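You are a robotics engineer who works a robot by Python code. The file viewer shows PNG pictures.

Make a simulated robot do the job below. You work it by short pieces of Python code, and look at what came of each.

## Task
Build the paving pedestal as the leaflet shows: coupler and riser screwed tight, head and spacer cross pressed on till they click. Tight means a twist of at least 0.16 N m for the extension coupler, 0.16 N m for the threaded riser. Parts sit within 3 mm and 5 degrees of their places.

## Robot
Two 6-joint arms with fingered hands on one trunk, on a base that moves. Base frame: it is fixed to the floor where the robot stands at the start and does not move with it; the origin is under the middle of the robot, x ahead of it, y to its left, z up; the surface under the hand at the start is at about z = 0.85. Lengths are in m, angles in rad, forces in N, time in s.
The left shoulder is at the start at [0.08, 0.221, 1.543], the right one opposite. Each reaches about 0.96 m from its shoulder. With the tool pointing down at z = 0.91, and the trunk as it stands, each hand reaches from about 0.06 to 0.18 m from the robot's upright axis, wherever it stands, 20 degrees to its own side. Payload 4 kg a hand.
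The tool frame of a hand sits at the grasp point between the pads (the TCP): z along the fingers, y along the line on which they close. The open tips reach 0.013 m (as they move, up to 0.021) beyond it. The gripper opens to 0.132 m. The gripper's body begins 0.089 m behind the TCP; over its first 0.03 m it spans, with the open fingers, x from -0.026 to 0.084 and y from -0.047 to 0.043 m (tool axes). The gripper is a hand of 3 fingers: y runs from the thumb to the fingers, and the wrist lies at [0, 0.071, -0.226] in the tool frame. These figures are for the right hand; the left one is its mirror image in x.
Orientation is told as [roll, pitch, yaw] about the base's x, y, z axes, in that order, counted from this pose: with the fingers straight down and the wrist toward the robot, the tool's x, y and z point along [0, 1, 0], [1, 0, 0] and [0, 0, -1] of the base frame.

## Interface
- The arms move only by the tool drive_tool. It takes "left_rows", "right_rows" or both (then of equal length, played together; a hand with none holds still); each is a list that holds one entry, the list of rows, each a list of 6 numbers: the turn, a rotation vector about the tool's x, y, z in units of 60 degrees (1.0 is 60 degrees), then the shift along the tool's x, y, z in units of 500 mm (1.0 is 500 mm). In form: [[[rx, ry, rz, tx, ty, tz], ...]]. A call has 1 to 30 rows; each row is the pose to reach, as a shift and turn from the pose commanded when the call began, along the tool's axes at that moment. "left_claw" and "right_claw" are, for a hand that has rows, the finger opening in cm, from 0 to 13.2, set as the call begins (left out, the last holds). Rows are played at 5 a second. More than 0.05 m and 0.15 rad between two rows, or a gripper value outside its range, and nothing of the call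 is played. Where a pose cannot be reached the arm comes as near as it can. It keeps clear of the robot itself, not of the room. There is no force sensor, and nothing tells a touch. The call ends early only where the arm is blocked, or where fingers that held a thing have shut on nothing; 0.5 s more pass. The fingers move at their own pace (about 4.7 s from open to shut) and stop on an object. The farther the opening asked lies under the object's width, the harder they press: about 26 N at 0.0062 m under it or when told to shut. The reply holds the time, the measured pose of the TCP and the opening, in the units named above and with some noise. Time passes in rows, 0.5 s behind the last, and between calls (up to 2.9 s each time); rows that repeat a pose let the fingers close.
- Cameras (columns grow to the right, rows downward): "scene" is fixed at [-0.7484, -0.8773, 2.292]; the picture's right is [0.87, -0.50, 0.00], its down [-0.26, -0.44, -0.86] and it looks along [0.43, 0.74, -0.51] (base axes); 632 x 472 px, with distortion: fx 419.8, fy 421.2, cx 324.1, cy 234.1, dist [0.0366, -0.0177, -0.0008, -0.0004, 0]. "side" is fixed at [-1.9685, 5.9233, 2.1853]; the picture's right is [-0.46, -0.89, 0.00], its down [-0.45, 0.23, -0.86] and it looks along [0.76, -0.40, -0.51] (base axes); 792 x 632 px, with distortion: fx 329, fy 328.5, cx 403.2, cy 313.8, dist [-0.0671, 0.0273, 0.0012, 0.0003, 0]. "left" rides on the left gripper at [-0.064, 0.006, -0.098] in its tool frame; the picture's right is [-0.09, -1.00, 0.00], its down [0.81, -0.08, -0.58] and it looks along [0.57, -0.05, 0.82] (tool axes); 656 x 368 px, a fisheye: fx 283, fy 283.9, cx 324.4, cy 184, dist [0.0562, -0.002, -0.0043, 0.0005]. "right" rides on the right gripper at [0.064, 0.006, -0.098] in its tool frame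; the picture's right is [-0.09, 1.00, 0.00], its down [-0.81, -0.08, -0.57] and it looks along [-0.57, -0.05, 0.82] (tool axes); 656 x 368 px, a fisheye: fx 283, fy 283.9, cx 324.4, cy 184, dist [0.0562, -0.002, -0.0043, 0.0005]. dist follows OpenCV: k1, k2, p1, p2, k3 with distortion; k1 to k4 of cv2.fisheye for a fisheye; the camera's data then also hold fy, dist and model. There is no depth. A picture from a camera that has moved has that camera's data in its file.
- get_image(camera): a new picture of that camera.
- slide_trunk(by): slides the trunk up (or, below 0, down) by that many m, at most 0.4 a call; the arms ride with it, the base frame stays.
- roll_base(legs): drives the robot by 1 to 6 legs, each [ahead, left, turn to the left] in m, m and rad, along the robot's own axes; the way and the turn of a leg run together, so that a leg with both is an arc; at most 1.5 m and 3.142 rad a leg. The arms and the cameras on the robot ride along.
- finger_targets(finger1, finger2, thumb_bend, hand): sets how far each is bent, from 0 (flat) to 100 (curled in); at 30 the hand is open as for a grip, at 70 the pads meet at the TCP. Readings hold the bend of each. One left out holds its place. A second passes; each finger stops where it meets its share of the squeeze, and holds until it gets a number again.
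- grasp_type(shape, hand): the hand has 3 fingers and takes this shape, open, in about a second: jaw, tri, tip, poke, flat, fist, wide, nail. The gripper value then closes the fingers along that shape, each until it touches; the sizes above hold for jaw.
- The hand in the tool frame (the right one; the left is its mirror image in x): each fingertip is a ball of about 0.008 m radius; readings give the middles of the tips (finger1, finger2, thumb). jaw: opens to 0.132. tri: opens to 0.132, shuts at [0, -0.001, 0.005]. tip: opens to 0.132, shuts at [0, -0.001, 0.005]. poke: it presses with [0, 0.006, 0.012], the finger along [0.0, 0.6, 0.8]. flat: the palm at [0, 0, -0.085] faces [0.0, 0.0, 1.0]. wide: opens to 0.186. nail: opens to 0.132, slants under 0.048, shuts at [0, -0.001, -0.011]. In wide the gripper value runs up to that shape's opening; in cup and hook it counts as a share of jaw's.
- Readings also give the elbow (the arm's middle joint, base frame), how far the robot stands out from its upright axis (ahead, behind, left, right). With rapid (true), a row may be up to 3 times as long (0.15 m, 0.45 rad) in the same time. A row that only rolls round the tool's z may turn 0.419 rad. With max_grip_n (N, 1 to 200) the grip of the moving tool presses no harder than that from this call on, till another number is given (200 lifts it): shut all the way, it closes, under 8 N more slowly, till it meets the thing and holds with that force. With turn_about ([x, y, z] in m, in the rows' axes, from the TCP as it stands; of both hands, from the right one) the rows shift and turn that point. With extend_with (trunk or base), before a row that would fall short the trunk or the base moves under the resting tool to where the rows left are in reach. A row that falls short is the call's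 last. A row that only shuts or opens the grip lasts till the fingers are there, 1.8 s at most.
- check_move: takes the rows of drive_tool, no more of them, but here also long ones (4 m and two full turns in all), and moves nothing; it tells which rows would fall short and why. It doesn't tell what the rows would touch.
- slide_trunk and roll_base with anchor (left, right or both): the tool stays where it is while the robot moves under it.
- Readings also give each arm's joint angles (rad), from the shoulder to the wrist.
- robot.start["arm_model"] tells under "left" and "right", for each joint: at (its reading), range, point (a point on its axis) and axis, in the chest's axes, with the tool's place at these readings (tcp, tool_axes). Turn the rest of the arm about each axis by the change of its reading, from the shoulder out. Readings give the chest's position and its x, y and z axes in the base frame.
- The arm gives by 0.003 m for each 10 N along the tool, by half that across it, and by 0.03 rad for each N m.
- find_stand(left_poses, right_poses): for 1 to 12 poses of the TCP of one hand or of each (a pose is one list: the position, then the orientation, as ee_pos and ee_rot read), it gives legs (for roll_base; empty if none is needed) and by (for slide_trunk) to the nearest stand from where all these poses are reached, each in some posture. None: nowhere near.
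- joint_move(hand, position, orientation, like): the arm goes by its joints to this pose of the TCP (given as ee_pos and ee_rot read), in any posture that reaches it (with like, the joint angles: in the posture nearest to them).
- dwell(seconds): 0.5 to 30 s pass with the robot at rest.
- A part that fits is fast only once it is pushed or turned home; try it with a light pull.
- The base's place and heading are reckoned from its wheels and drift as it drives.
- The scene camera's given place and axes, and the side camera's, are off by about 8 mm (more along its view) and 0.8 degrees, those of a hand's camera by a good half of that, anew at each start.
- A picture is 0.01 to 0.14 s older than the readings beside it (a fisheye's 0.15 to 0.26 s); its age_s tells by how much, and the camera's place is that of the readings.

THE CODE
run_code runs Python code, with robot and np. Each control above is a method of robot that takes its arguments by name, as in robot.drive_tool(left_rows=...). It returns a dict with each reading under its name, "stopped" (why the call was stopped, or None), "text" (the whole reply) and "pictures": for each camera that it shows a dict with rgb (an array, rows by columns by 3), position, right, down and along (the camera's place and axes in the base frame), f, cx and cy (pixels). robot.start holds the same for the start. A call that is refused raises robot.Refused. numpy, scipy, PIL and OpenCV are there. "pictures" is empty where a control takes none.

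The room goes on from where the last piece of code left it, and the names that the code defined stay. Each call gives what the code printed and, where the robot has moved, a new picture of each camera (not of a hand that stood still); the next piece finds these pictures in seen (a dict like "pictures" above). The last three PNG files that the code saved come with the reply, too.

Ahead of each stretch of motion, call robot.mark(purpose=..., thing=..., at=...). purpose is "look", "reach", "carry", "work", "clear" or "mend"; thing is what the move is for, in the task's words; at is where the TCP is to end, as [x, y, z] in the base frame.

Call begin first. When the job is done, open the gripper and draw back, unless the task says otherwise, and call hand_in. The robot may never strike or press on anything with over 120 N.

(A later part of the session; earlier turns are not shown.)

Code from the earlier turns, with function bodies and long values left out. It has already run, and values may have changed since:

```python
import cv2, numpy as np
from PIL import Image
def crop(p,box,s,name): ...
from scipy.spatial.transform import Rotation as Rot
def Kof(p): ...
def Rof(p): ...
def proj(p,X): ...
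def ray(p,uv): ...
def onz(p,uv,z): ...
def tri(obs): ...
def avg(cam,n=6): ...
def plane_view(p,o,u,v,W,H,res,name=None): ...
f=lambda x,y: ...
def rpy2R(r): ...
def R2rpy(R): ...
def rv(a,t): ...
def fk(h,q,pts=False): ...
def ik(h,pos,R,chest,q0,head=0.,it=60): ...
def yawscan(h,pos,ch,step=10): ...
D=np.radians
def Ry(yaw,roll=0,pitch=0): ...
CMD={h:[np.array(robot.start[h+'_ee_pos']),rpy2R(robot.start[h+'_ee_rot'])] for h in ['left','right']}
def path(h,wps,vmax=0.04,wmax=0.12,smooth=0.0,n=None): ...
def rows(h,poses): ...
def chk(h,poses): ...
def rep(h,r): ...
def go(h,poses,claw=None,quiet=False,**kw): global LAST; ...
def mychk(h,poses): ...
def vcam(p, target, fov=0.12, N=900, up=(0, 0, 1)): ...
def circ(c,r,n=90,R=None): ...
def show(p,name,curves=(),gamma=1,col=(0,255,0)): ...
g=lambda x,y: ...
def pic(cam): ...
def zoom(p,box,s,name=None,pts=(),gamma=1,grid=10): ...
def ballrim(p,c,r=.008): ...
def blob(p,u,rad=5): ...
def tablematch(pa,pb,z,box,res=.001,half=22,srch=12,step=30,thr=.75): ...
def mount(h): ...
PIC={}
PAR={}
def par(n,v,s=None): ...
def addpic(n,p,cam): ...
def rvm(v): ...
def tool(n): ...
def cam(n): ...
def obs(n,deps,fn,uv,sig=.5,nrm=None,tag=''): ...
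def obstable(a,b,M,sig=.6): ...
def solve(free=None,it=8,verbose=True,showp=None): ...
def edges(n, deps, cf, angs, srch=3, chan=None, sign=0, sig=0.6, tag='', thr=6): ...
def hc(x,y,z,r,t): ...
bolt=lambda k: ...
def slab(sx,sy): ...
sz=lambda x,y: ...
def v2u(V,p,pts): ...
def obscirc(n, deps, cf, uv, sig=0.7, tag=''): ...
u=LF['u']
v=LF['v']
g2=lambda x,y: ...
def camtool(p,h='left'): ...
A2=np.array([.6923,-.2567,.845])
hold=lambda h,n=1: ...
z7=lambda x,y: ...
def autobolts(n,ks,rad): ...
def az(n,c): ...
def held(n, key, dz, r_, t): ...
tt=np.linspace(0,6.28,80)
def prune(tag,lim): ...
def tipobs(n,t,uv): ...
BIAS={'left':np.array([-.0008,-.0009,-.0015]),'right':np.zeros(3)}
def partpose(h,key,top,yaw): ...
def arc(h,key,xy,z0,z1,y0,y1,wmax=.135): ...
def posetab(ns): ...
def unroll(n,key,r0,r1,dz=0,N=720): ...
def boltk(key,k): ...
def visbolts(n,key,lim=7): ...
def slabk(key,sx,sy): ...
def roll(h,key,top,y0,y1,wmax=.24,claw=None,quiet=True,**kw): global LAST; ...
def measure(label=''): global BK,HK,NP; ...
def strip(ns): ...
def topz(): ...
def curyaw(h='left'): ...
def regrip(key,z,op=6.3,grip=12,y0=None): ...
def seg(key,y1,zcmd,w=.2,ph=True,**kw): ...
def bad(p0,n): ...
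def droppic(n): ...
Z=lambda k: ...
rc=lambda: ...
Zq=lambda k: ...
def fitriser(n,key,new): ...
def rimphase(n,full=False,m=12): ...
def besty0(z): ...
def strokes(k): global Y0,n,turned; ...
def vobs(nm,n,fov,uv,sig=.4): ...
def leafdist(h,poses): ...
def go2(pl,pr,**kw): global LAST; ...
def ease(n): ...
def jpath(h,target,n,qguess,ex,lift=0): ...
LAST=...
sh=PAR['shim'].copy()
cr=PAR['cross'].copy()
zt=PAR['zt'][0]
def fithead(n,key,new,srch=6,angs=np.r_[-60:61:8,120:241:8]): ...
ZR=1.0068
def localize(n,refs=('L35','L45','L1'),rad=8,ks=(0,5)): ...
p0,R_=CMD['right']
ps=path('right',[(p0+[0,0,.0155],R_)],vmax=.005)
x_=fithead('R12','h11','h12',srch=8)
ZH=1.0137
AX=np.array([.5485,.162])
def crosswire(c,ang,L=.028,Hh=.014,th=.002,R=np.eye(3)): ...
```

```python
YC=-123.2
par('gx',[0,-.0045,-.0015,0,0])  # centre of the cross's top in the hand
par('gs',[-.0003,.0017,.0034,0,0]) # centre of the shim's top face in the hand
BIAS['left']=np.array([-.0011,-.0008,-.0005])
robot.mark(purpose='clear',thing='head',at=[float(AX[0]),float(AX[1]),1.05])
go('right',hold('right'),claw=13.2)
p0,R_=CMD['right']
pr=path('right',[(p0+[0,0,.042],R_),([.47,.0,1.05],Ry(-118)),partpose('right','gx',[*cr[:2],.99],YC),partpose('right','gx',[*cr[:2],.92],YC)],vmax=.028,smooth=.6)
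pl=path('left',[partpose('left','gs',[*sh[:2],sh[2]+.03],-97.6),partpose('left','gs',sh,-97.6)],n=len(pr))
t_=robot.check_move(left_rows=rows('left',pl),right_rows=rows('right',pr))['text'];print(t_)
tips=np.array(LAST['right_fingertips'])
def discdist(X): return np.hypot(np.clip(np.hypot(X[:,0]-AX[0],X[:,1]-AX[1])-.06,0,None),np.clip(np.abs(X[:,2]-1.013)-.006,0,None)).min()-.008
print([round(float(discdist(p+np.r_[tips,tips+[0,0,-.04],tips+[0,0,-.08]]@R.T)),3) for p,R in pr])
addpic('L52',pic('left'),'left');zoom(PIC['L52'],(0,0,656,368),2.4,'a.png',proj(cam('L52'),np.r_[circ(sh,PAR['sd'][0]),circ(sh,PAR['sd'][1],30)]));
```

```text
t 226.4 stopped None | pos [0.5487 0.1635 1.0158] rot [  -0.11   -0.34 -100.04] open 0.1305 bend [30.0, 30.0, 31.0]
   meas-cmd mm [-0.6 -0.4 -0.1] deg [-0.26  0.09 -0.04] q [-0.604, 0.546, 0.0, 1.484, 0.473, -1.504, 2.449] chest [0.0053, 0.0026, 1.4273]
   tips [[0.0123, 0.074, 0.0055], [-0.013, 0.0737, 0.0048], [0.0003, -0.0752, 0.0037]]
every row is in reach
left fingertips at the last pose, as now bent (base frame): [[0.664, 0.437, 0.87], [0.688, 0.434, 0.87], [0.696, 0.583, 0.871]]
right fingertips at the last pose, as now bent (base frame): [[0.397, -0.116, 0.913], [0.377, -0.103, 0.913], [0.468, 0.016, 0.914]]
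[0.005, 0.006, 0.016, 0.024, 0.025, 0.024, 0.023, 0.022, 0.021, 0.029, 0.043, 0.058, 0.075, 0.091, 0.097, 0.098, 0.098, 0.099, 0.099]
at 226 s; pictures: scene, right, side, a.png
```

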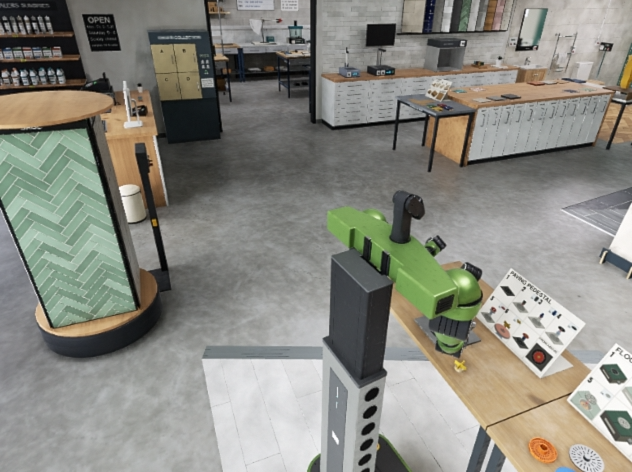

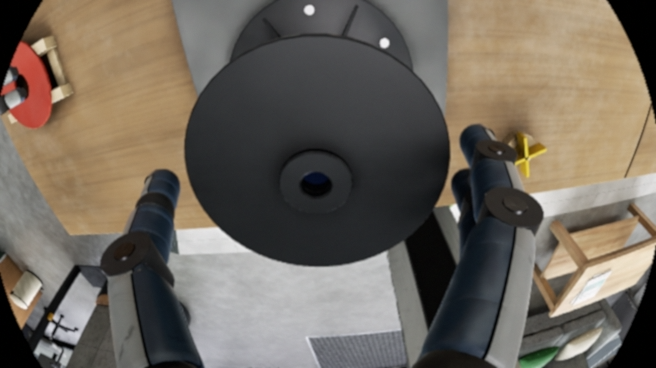

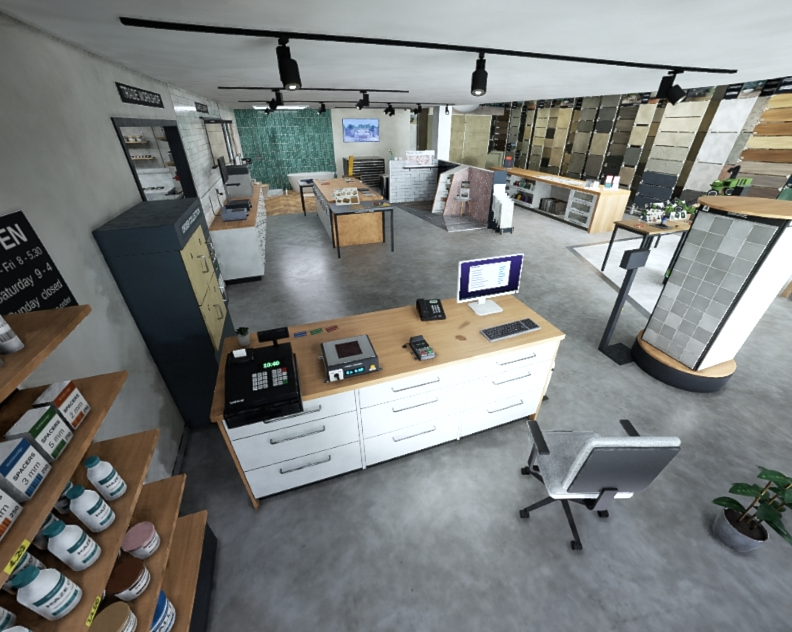

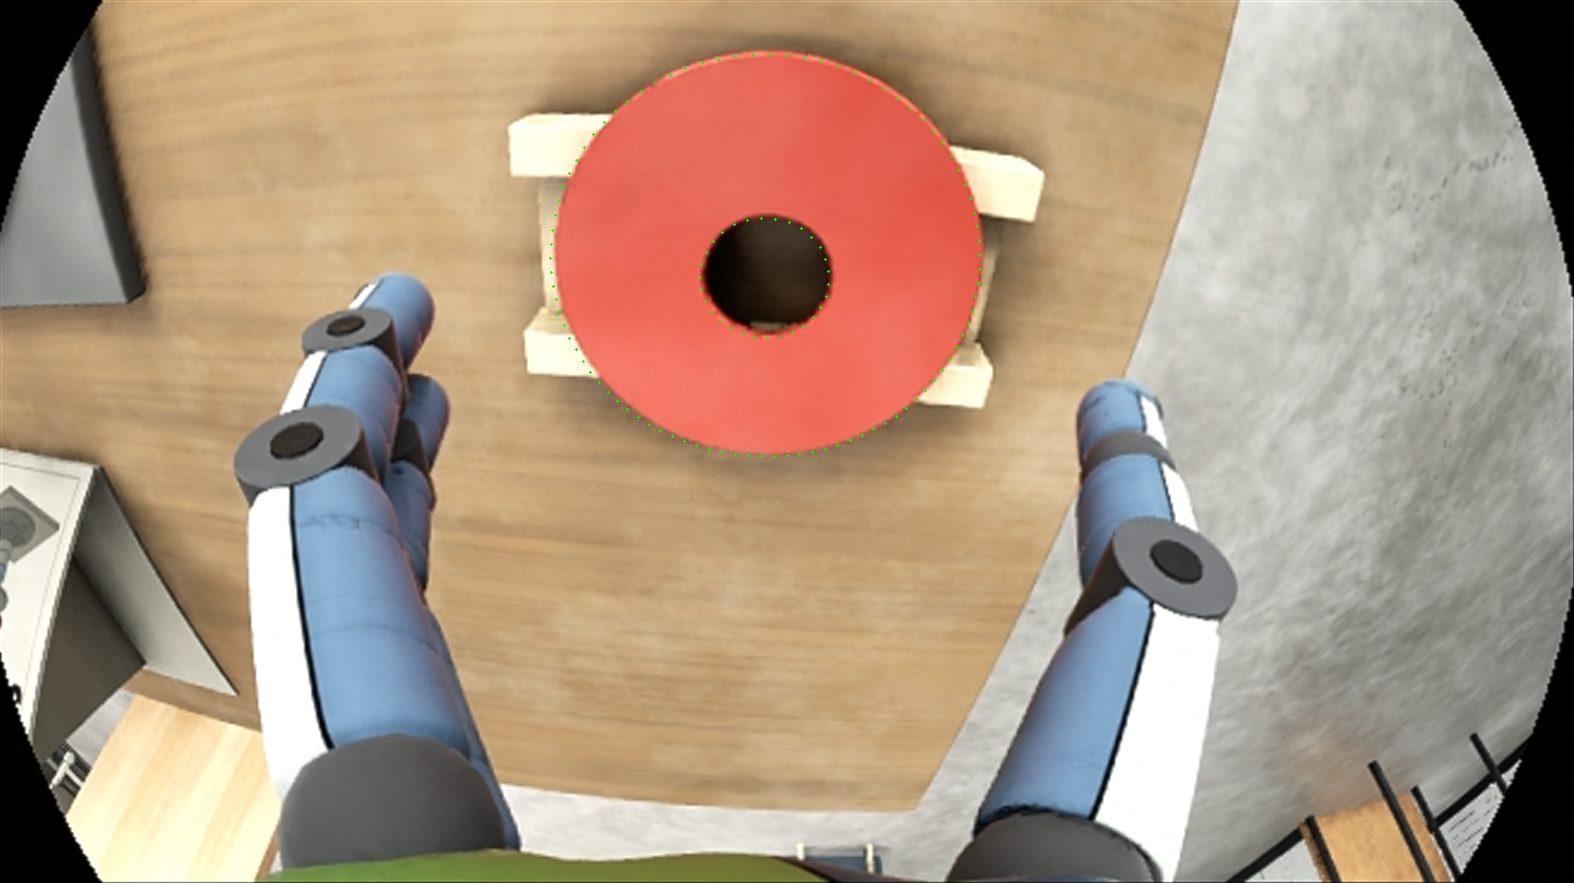

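```python
robot.mark(purpose='reach',thing='shim',at=[float(sh[0]),float(sh[1]),.8755])
r=go2(pl,pr)
addpic('L53',pic('left'),'left');addpic('R13',pic('right'),'right')
def fitshim(n,key,new,srch=6):
    par(new,PAR[key].copy(),[.004,.004,.01,.05,.05]);key=new;sd=PAR['sd']
    for k in range(3):
        s=srch if k==0 else 3
        edges(n,[key],lambda t:held(n,key,0,sd[0],t),np.r_[-64:65:6],s,[-1,1,0],1,tag='srim',sig=.5,thr=3)
        edges(n,[key],lambda t:held(n,key,0,sd[0],t),np.r_[116:150:6,204:250:6],s,[-1,1,0],1,tag='srim1',sig=.5,thr=3)
        edges(n,[key],lambda t:held(n,key,sd[2],sd[0],t),np.r_[156:200:6],s,[-1,1,0],1,tag='srim2',sig=.5,thr=3)
        edges(n,[key],lambda t:held(n,key,0,sd[1],t),np.r_[110:241:13],s,[1,-1,0],1,tag='shole',sig=.6,thr=3)
        edges(n,[key],lambda t:held(n,key,sd[2],sd[1],t),np.r_[-65:56:15],s,[1,-1,0],1,tag='shole2',sig=1,thr=3)
        solve(free=[key,'p_'+n],verbose=False)
    pt,Rt=tool(n);ax=Rt@rvm(np.r_[PAR[key][3:5],0])@[0,0,-1]
    print(key,PAR[key],'top',held(n,key,0,0,np.zeros(1))[0],'axis',ax[:2],'tool-cmd',((pt-PIC[n]['cmd'][0])*1e3).round(1),np.degrees(Rot.from_matrix(Rt@PIC[n]['cmd'][1].T).as_rotvec()).round(2))
    zoom(PIC[n],(0,0,656,368),2.4,'a.png',proj(cam(n),np.r_[held(n,key,0,sd[0],tt),held(n,key,0,sd[1],tt[::2])]),gamma=.9)
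    return held(n,key,0,0,np.zeros(1))[0]
fitshim('L53','gs','s53')
show(vcam(cam('R13'),cr-[0,0,.008],.09),'b.png',[crosswire(cr,D(11.8),Hh=.015)],col=(255,0,0));
```

```text
t 230.7 stopped None | pos [0.686  0.5073 0.8753] rot [ -0.34   0.06 -97.46] open 0.1317 bend [30.0, 30.0, 29.0]
   meas-cmd mm [-1.1 -1.5 -0.7] deg [0.1  0.33 0.14] q [0.349, 0.834, 0.0, 0.552, -0.689, -1.122, -1.826] chest [0.0043, 0.0014, 1.4266]
   tips [[-0.0122, 0.0738, 0.0056], [0.0122, 0.0745, 0.0051], [0.0001, -0.0756, 0.0041]]
t 230.7 stopped None | pos [ 0.4267 -0.0478  0.9184] rot [   0.     -0.11 -123.19] open 0.1305 bend [30.0, 30.0, 31.0]
   meas-cmd mm [-0.7 -1.  -0.4] deg [-0.1   0.06  0.01] q [-0.353, -0.113, 0.0, 2.077, 0.4, -1.384, 2.546] chest [0.0043, 0.0014, 1.4266]
   tips [[0.0123, 0.074, 0.0055], [-0.013, 0.0737, 0.0048], [0.0003, -0.0752, 0.0037]]
s53 [-0.0004  0.0016  0.0033 -0.0051  0.0021] top [0.6854 0.5062 0.8719] axis [0.0039 0.0032] tool-cmd [-1.1 -1.  -0.7] [0.13 0.3  0.04]
at 231 s; pictures: scene, right, left, side, a.png, b.png
```

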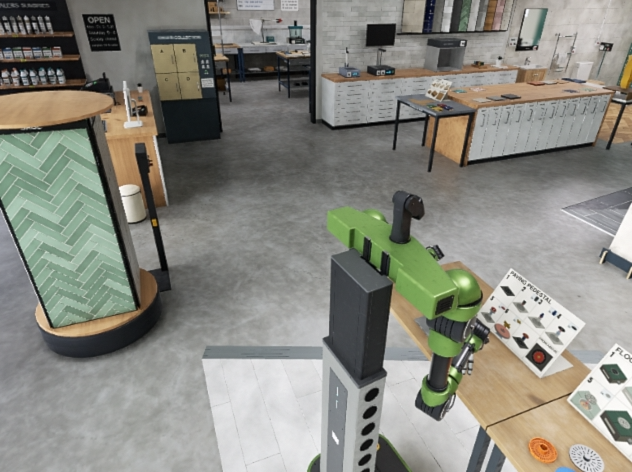

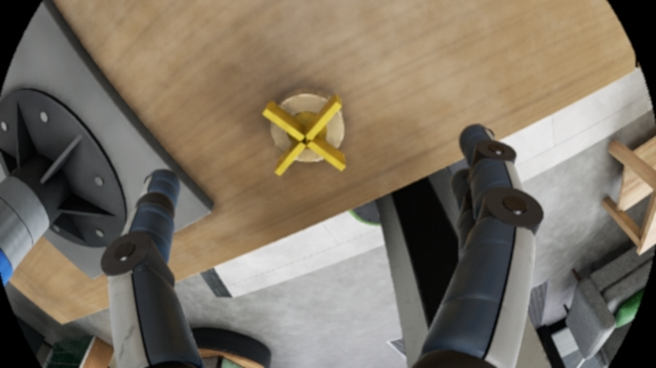

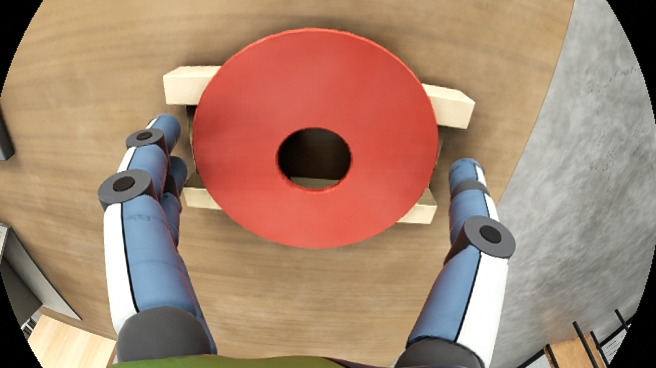

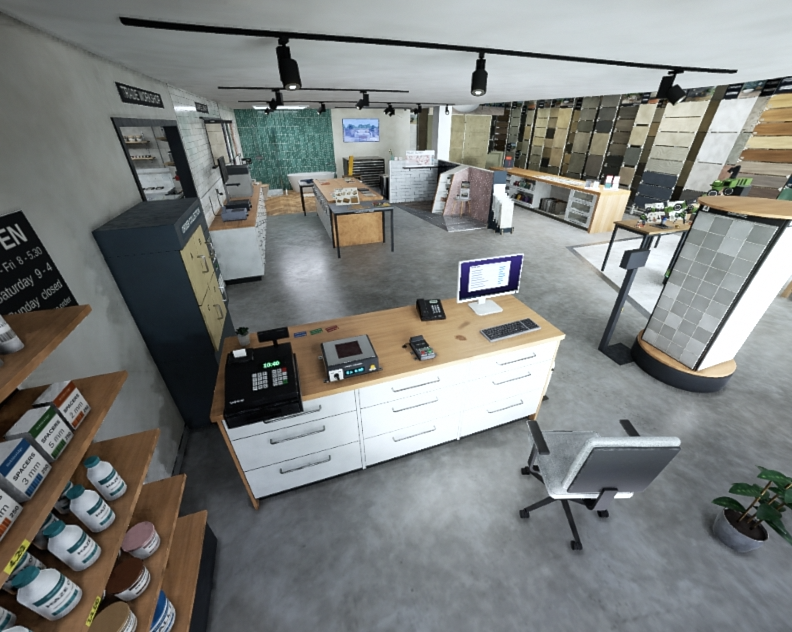

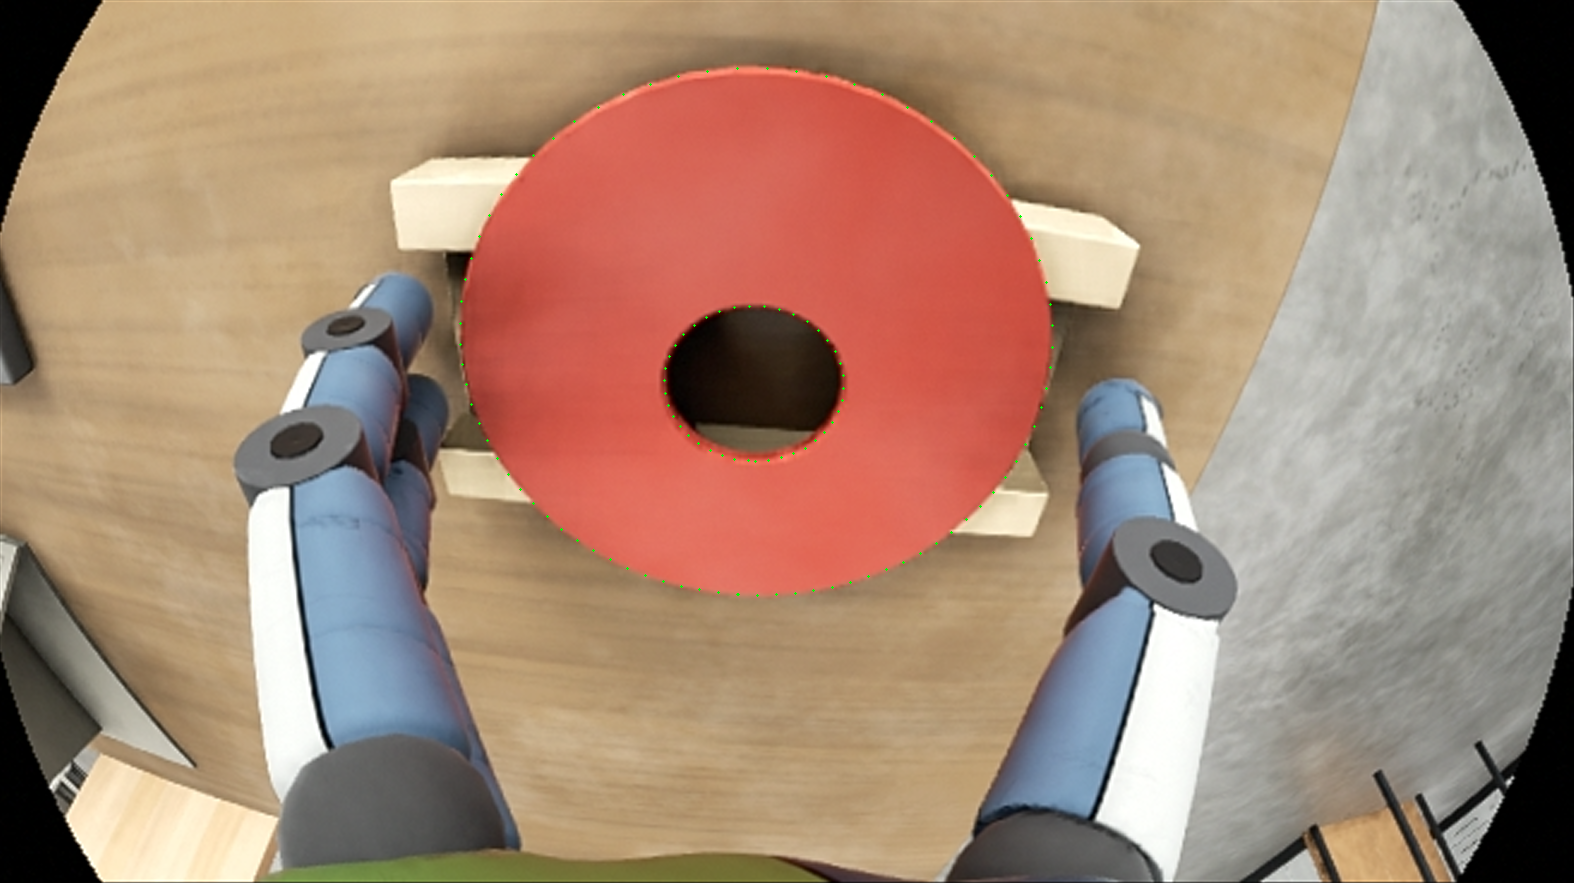

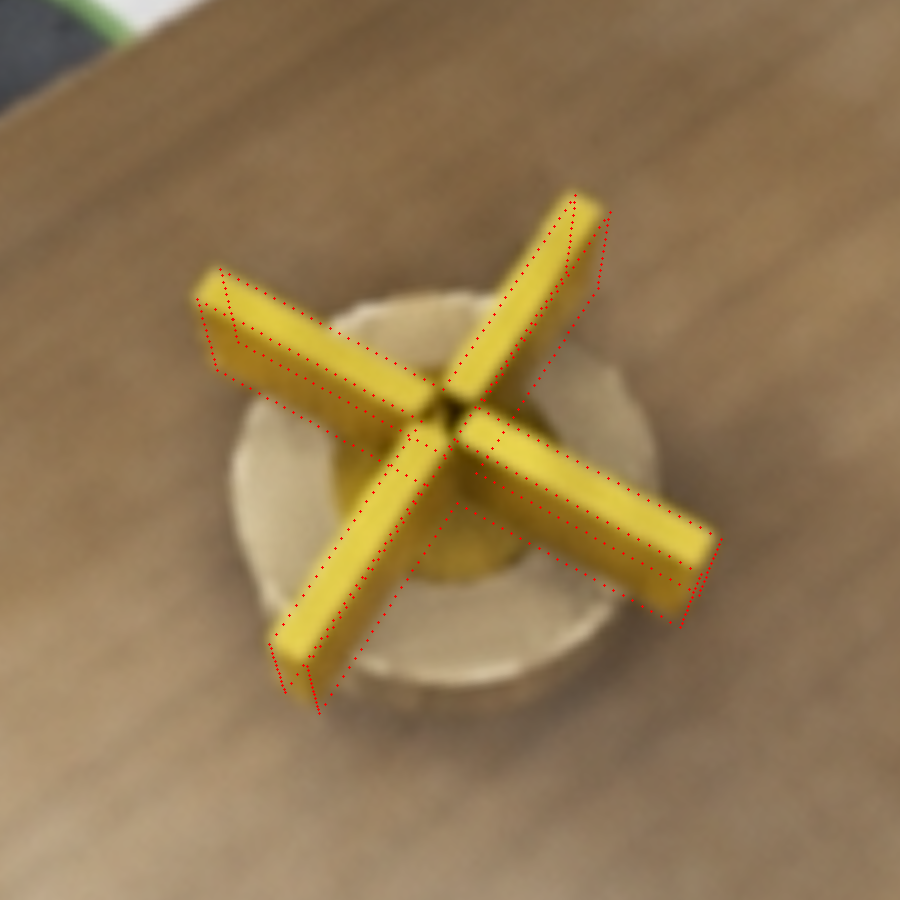

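```python
r=go2(hold('left'),hold('right'),left_claw=0,right_claw=5.6,max_grip_n=8)
addpic('L54',pic('left'),'left');fitshim('L54','s53','s54');
```

```text
t 232.6 stopped None | pos [0.686  0.5074 0.8753] rot [ -0.34   0.06 -97.46] open 0.1097 bend [37.0, 37.0, 37.0]
   meas-cmd mm [-1.1 -1.4 -0.7] deg [0.1  0.33 0.14] q [0.349, 0.834, 0.0, 0.552, -0.689, -1.122, -1.826] chest [0.0043, 0.0014, 1.4266]
   tips [[-0.0127, 0.0624, 0.0051], [0.0118, 0.0634, 0.0054], [0.0003, -0.0646, 0.0031]]
t 232.6 stopped None | pos [ 0.4267 -0.0477  0.9186] rot [   0.     -0.11 -123.19] open 0.0561 bend [53.0, 53.0, 53.0]
   meas-cmd mm [-0.7 -0.9 -0.2] deg [-0.1   0.06  0.01] q [-0.354, -0.113, 0.0, 2.077, 0.4, -1.384, 2.546] chest [0.0043, 0.0014, 1.4266]
   tips [[0.0116, 0.0359, 0.005], [-0.0122, 0.0366, 0.0046], [-0.0007, -0.0369, 0.0036]]
s54 [-0.0005  0.0009  0.0033 -0.004   0.0024] top [0.6854 0.507  0.872 ] axis [0.0033 0.0021] tool-cmd [-1.1 -0.9 -0.7] [0.13 0.3  0.04]
at 233 s; pictures: scene, right, left, side, a.png
```

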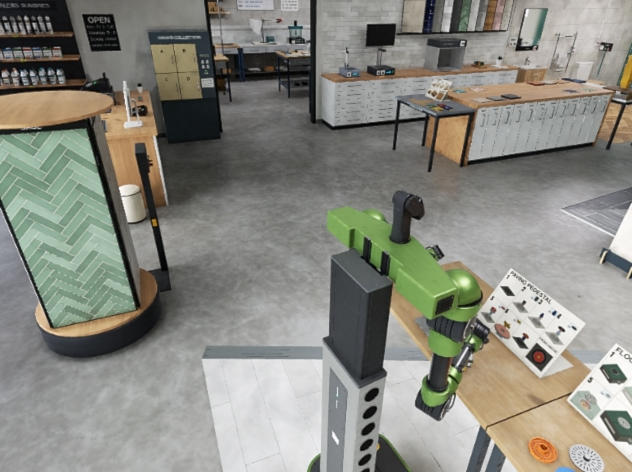

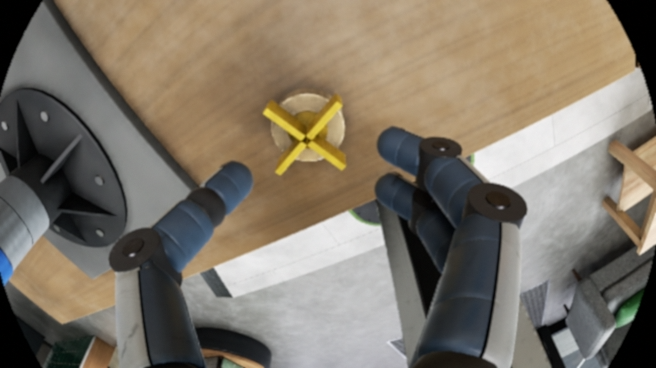

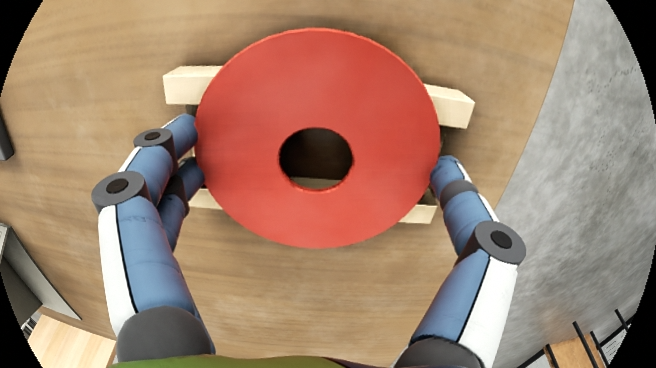

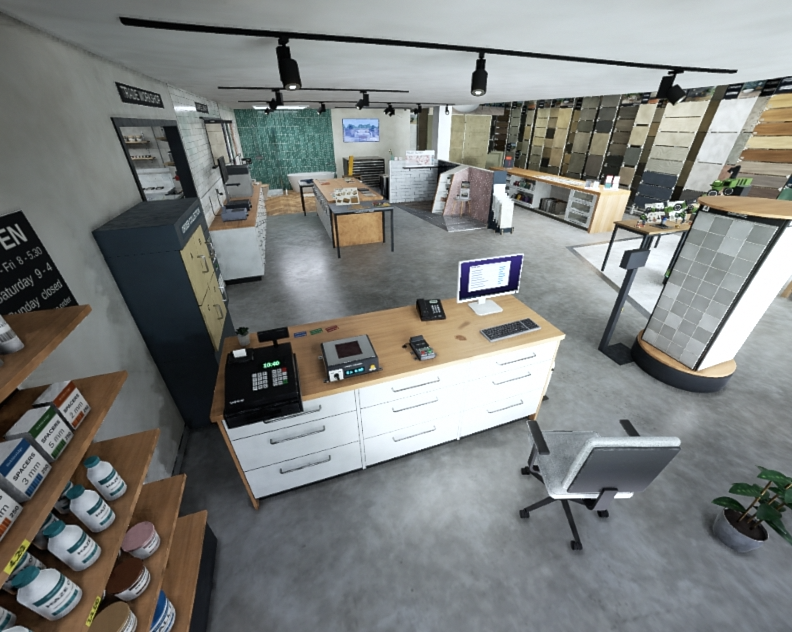

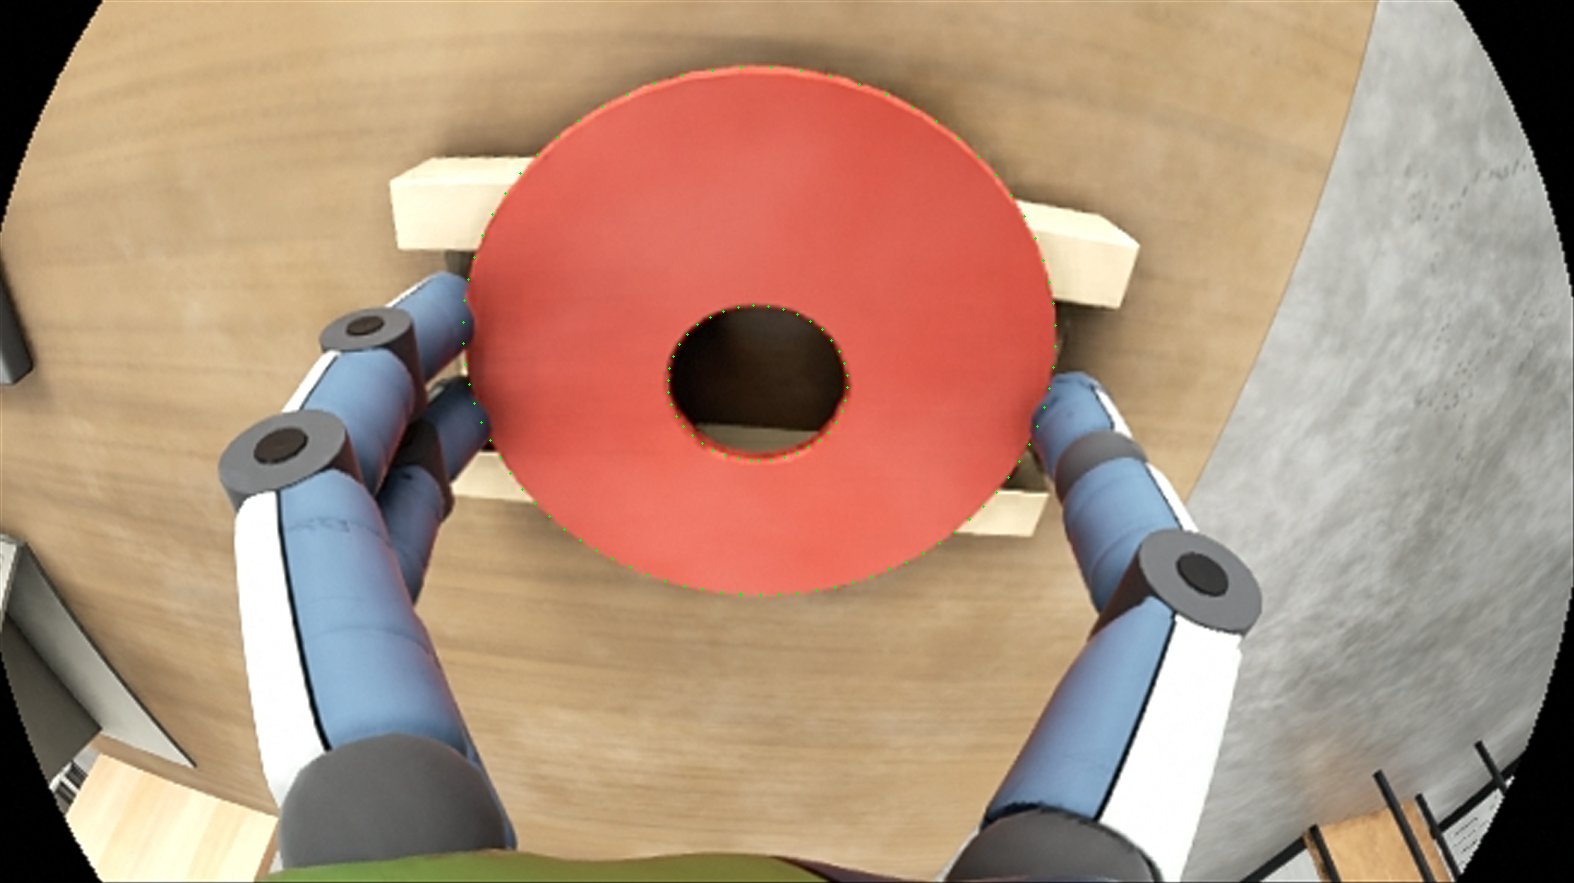

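```python
robot.mark(purpose='carry',thing='shim',at=[float(AX[0]),float(AX[1]),1.023])
p0,R_=CMD['left']
r=go('left',path('left',[(p0+[0,0,.022],R_)],vmax=.009),quiet=True)
addpic('L55',pic('left'),'left');fitshim('L55','s54','s55')
if np.linalg.norm(PAR['s55'][:3]-PAR['s54'][:3])<.0015 and np.abs(PAR['s55'][3:]).max()<.04:
    par('gs2',[*PAR['s55'][:3],0,0])
    ps=path('left',[(p0+[-.015,-.035,.09],Ry(-106)),([.605,.30,1.055],Ry(-126)),partpose('left','gs2',[*AX,1.05],-135),partpose('left','gs2',[*AX,1.030],-135)],vmax=.026,smooth=.8)
    r=chk('left',ps);print(leafdist('left',ps).min())
    if 'fall short' not in r['text']:
        r=go('left',ps);addpic('L56',pic('left'),'left');localize('L56',('L35','L45','L1'));x_=fitshim('L56','s55','s56')
        zoom(PIC['L56'],(250,90,390,210),8,'b.png',proj(cam('L56'),np.r_[circ([*AX,ZH+.0048],.0065,30),circ([*AX,ZH+.0048],.0157,60)]),gamma=.5)
```

```text
s55 [-0.0006  0.0011  0.003   0.0004 -0.0036] top [0.6859 0.5074 0.8935] axis [ 0.0088 -0.004 ] tool-cmd [-0.6 -0.4 -1.4] [0.18 0.3  0.07]
23 rows: every row is in reach
left fingertips at the last pose, as now bent (base frame): [[0.497, 0.126, 1.026], [0.514, 0.109, 1.025], [0.594, 0.207, 1.027]]
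0.214
t 239.5 stopped None | pos [0.5493 0.1641 1.0309] rot [   0.      0.11 -135.05] open 0.1096 bend [37.0, 37.0, 37.0]
   meas-cmd mm [-1.5  0.9 -2.6] deg [ 0.08 -0.08 -0.05] q [-0.253, 0.274, 0.0, 1.962, -0.606, -1.785, -2.374] chest [0.0023, -0.0005, 1.4269]
   tips [[-0.0127, 0.0624, 0.0051], [0.0118, 0.0634, 0.0054], [0.0, -0.0631, 0.0043]]
L56 bolts [2, 3] tex 98
s56 [-0.0008  0.0011  0.0028 -0.002  -0.0083] top [0.5482 0.1621 1.0279] axis [ 0.005  -0.0058] tool-cmd [-1.2 -0.9 -2.8] [ 0.07 -0.13 -0.1 ]
at 239 s; pictures: scene, left, side, a.png, b.png
```

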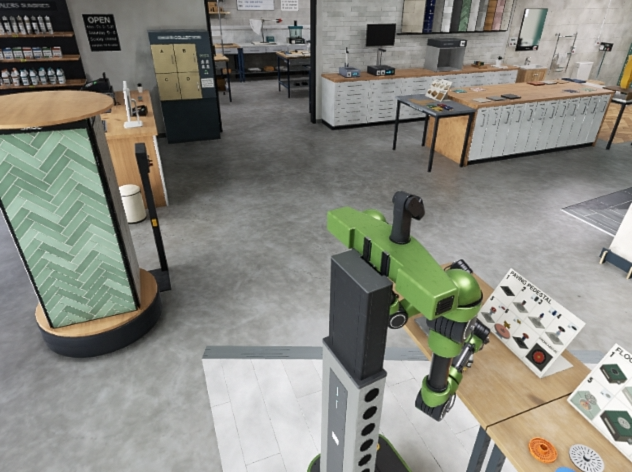

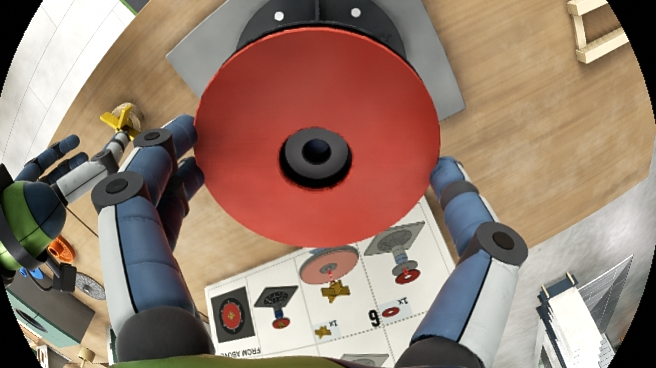

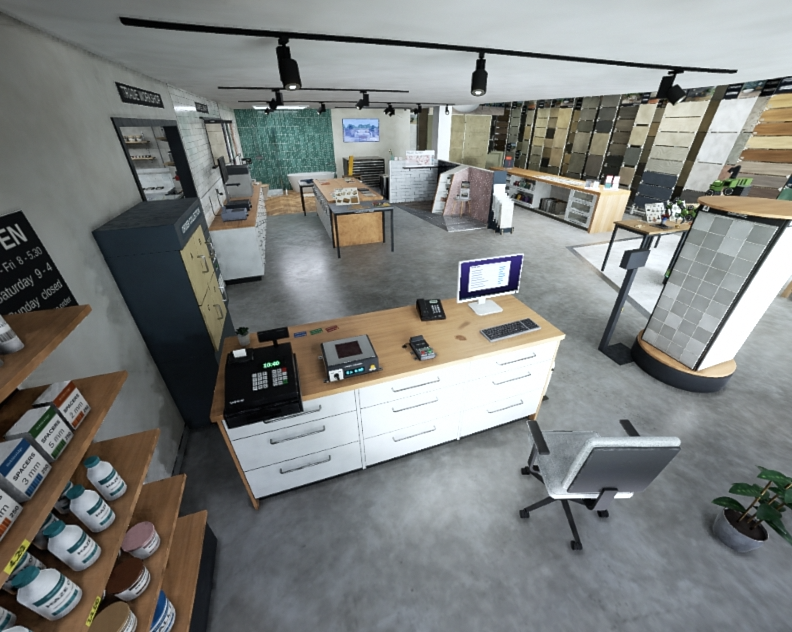

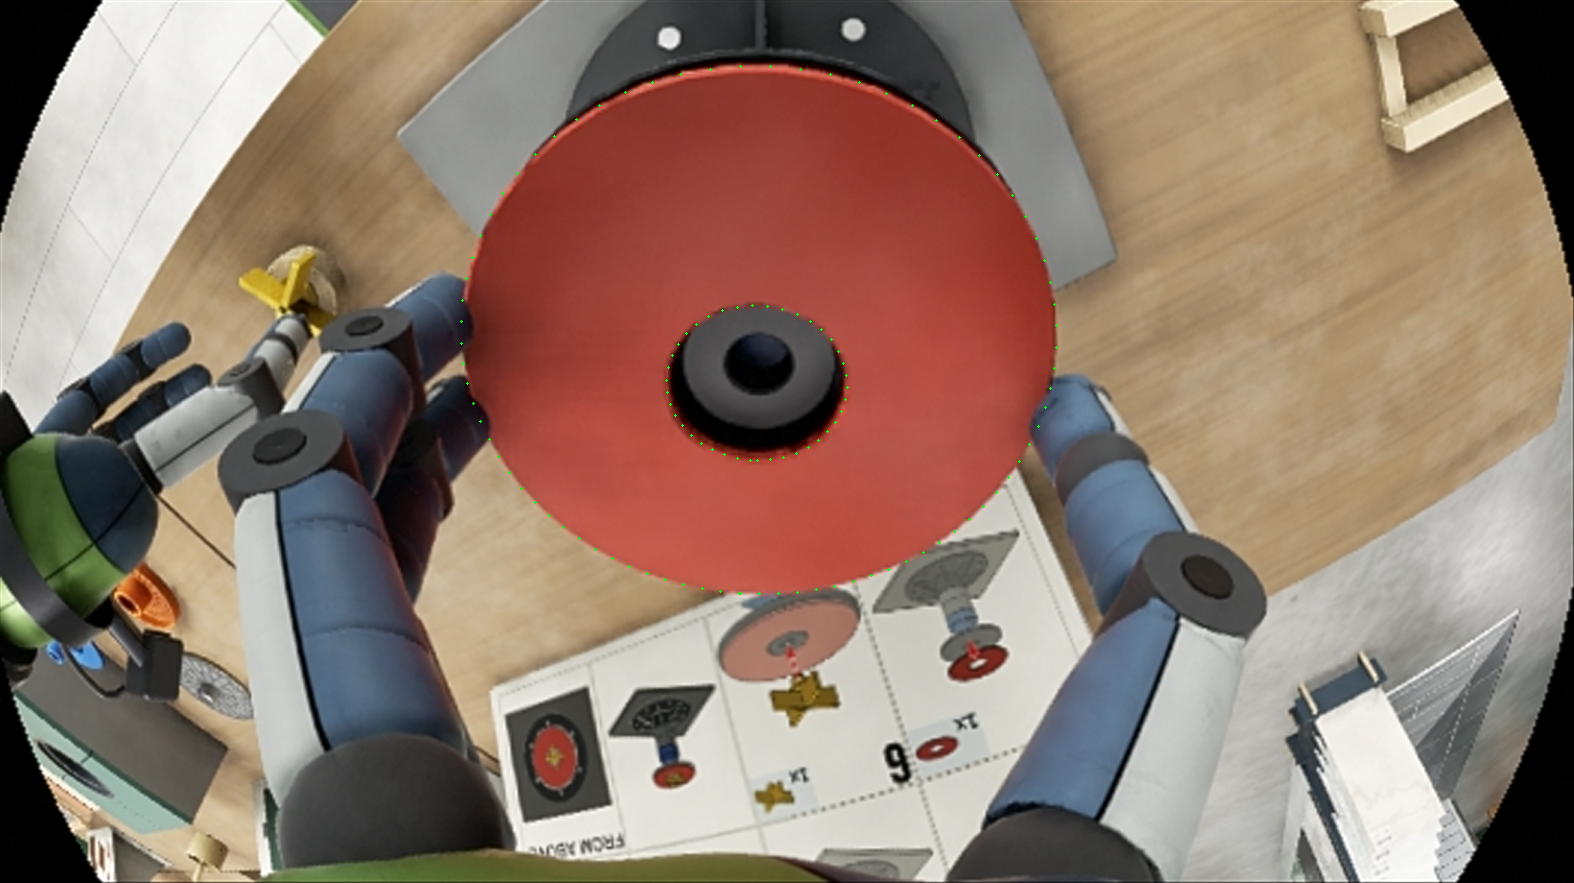

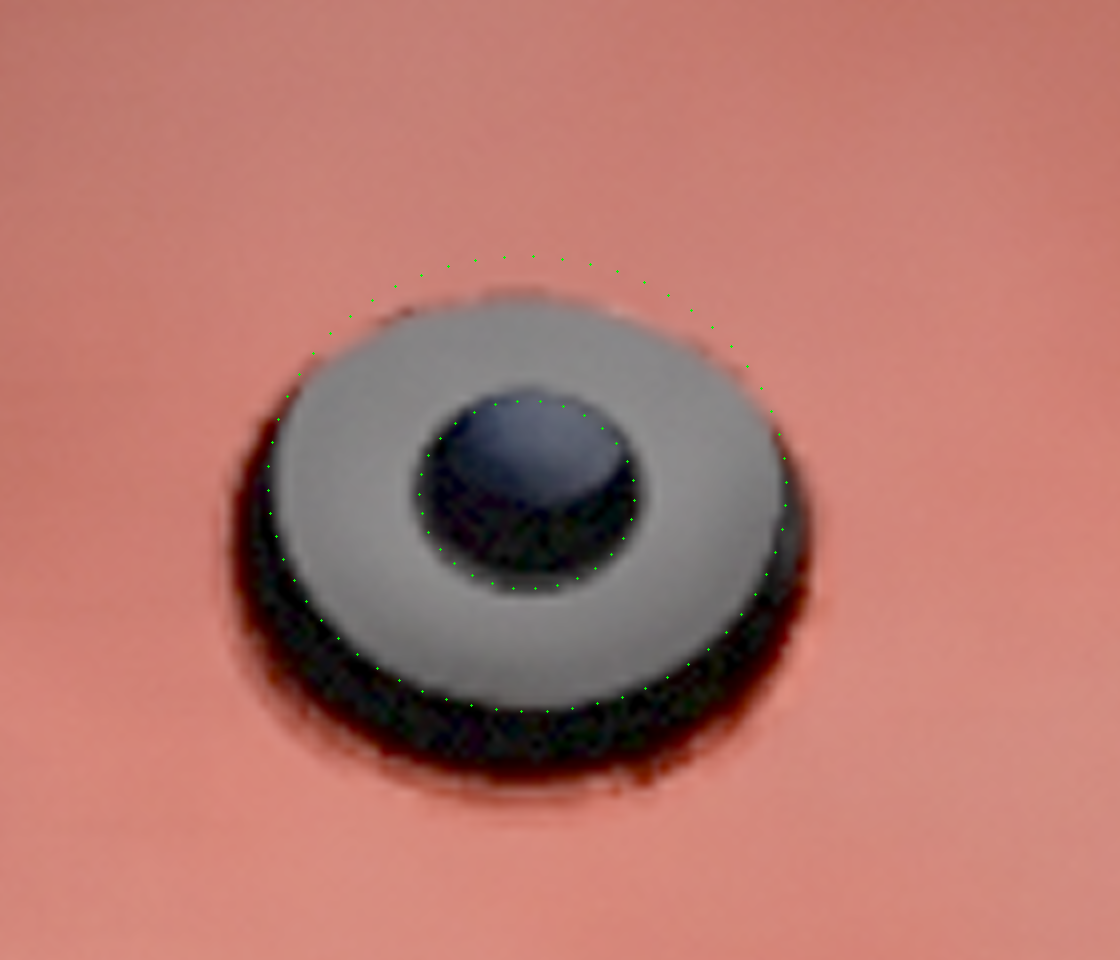

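```python
p0,R_=CMD['left'];d_=AX-x_[:2]
r=go('left',path('left',[(p0+[*d_,-.010],R_)],vmax=.004))
addpic('L57',pic('left'),'left');localize('L57',('L56',));x_=fitshim('L57','s56','s57')
if np.linalg.norm(x_[:2]-AX)<.0012 and x_[2]<1.0222:
    robot.mark(purpose='clear',thing='shim',at=[.52,.47,1.07])
    r=go('left',hold('left'),claw=13.2)
    addpic('L58',pic('left'),'left');localize('L58',('L56',));x_=fitshim('L58','s57','s58',9)
    zoom(PIC['L58'],(250,90,390,210),8,'b.png',gamma=.5)
```

```text
t 240.7 stopped None | pos [0.5497 0.1628 1.0245] rot [   0.06   -0.06 -135.05] open 0.1092 bend [36.0, 36.0, 38.0]
   meas-cmd mm [-1.4 -0.3  1. ] deg [-0.08  0.   -0.05] q [-0.251, 0.267, 0.0, 1.948, -0.599, -1.77, -2.361] chest [0.0036, -0.0011, 1.427]
   tips [[-0.0121, 0.064, 0.0051], [0.0122, 0.0636, 0.0053], [0.0, -0.0631, 0.0043]]
L57 bolts [2, 3] tex 78
s57 [-0.0008  0.0016  0.0025 -0.0047 -0.0123] top [0.5487 0.1622 1.0214] axis [ 0.0122 -0.0042] tool-cmd [-0.7 -0.4  0.4] [-0.07  0.02 -0.1 ]
t 241.9 stopped None | pos [0.5512 0.1618 1.0214] rot [   0.06    0.17 -135.1 ] open 0.1305 bend [30.0, 30.0, 30.0]
   meas-cmd mm [ 0.1 -1.3 -2.1] deg [ 0.08 -0.16 -0.1 ] q [-0.255, 0.264, 0.0, 1.948, -0.602, -1.765, -2.358] chest [0.0041, -0.0008, 1.4269]
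   tips [[-0.0119, 0.0747, 0.005], [0.0124, 0.0733, 0.0055], [-0.0006, -0.0746, 0.0044]]
L58 bolts [2, 3] tex 22
s58 [-0.001   0.0013  0.0031 -0.0013 -0.0109] top [0.5488 0.1622 1.0181] axis [ 0.0076 -0.0085] tool-cmd [-0.7 -0.6 -2.3] [ 0.1  -0.06 -0.14]
at 242 s; pictures: scene, left, side, a.png, b.png
```

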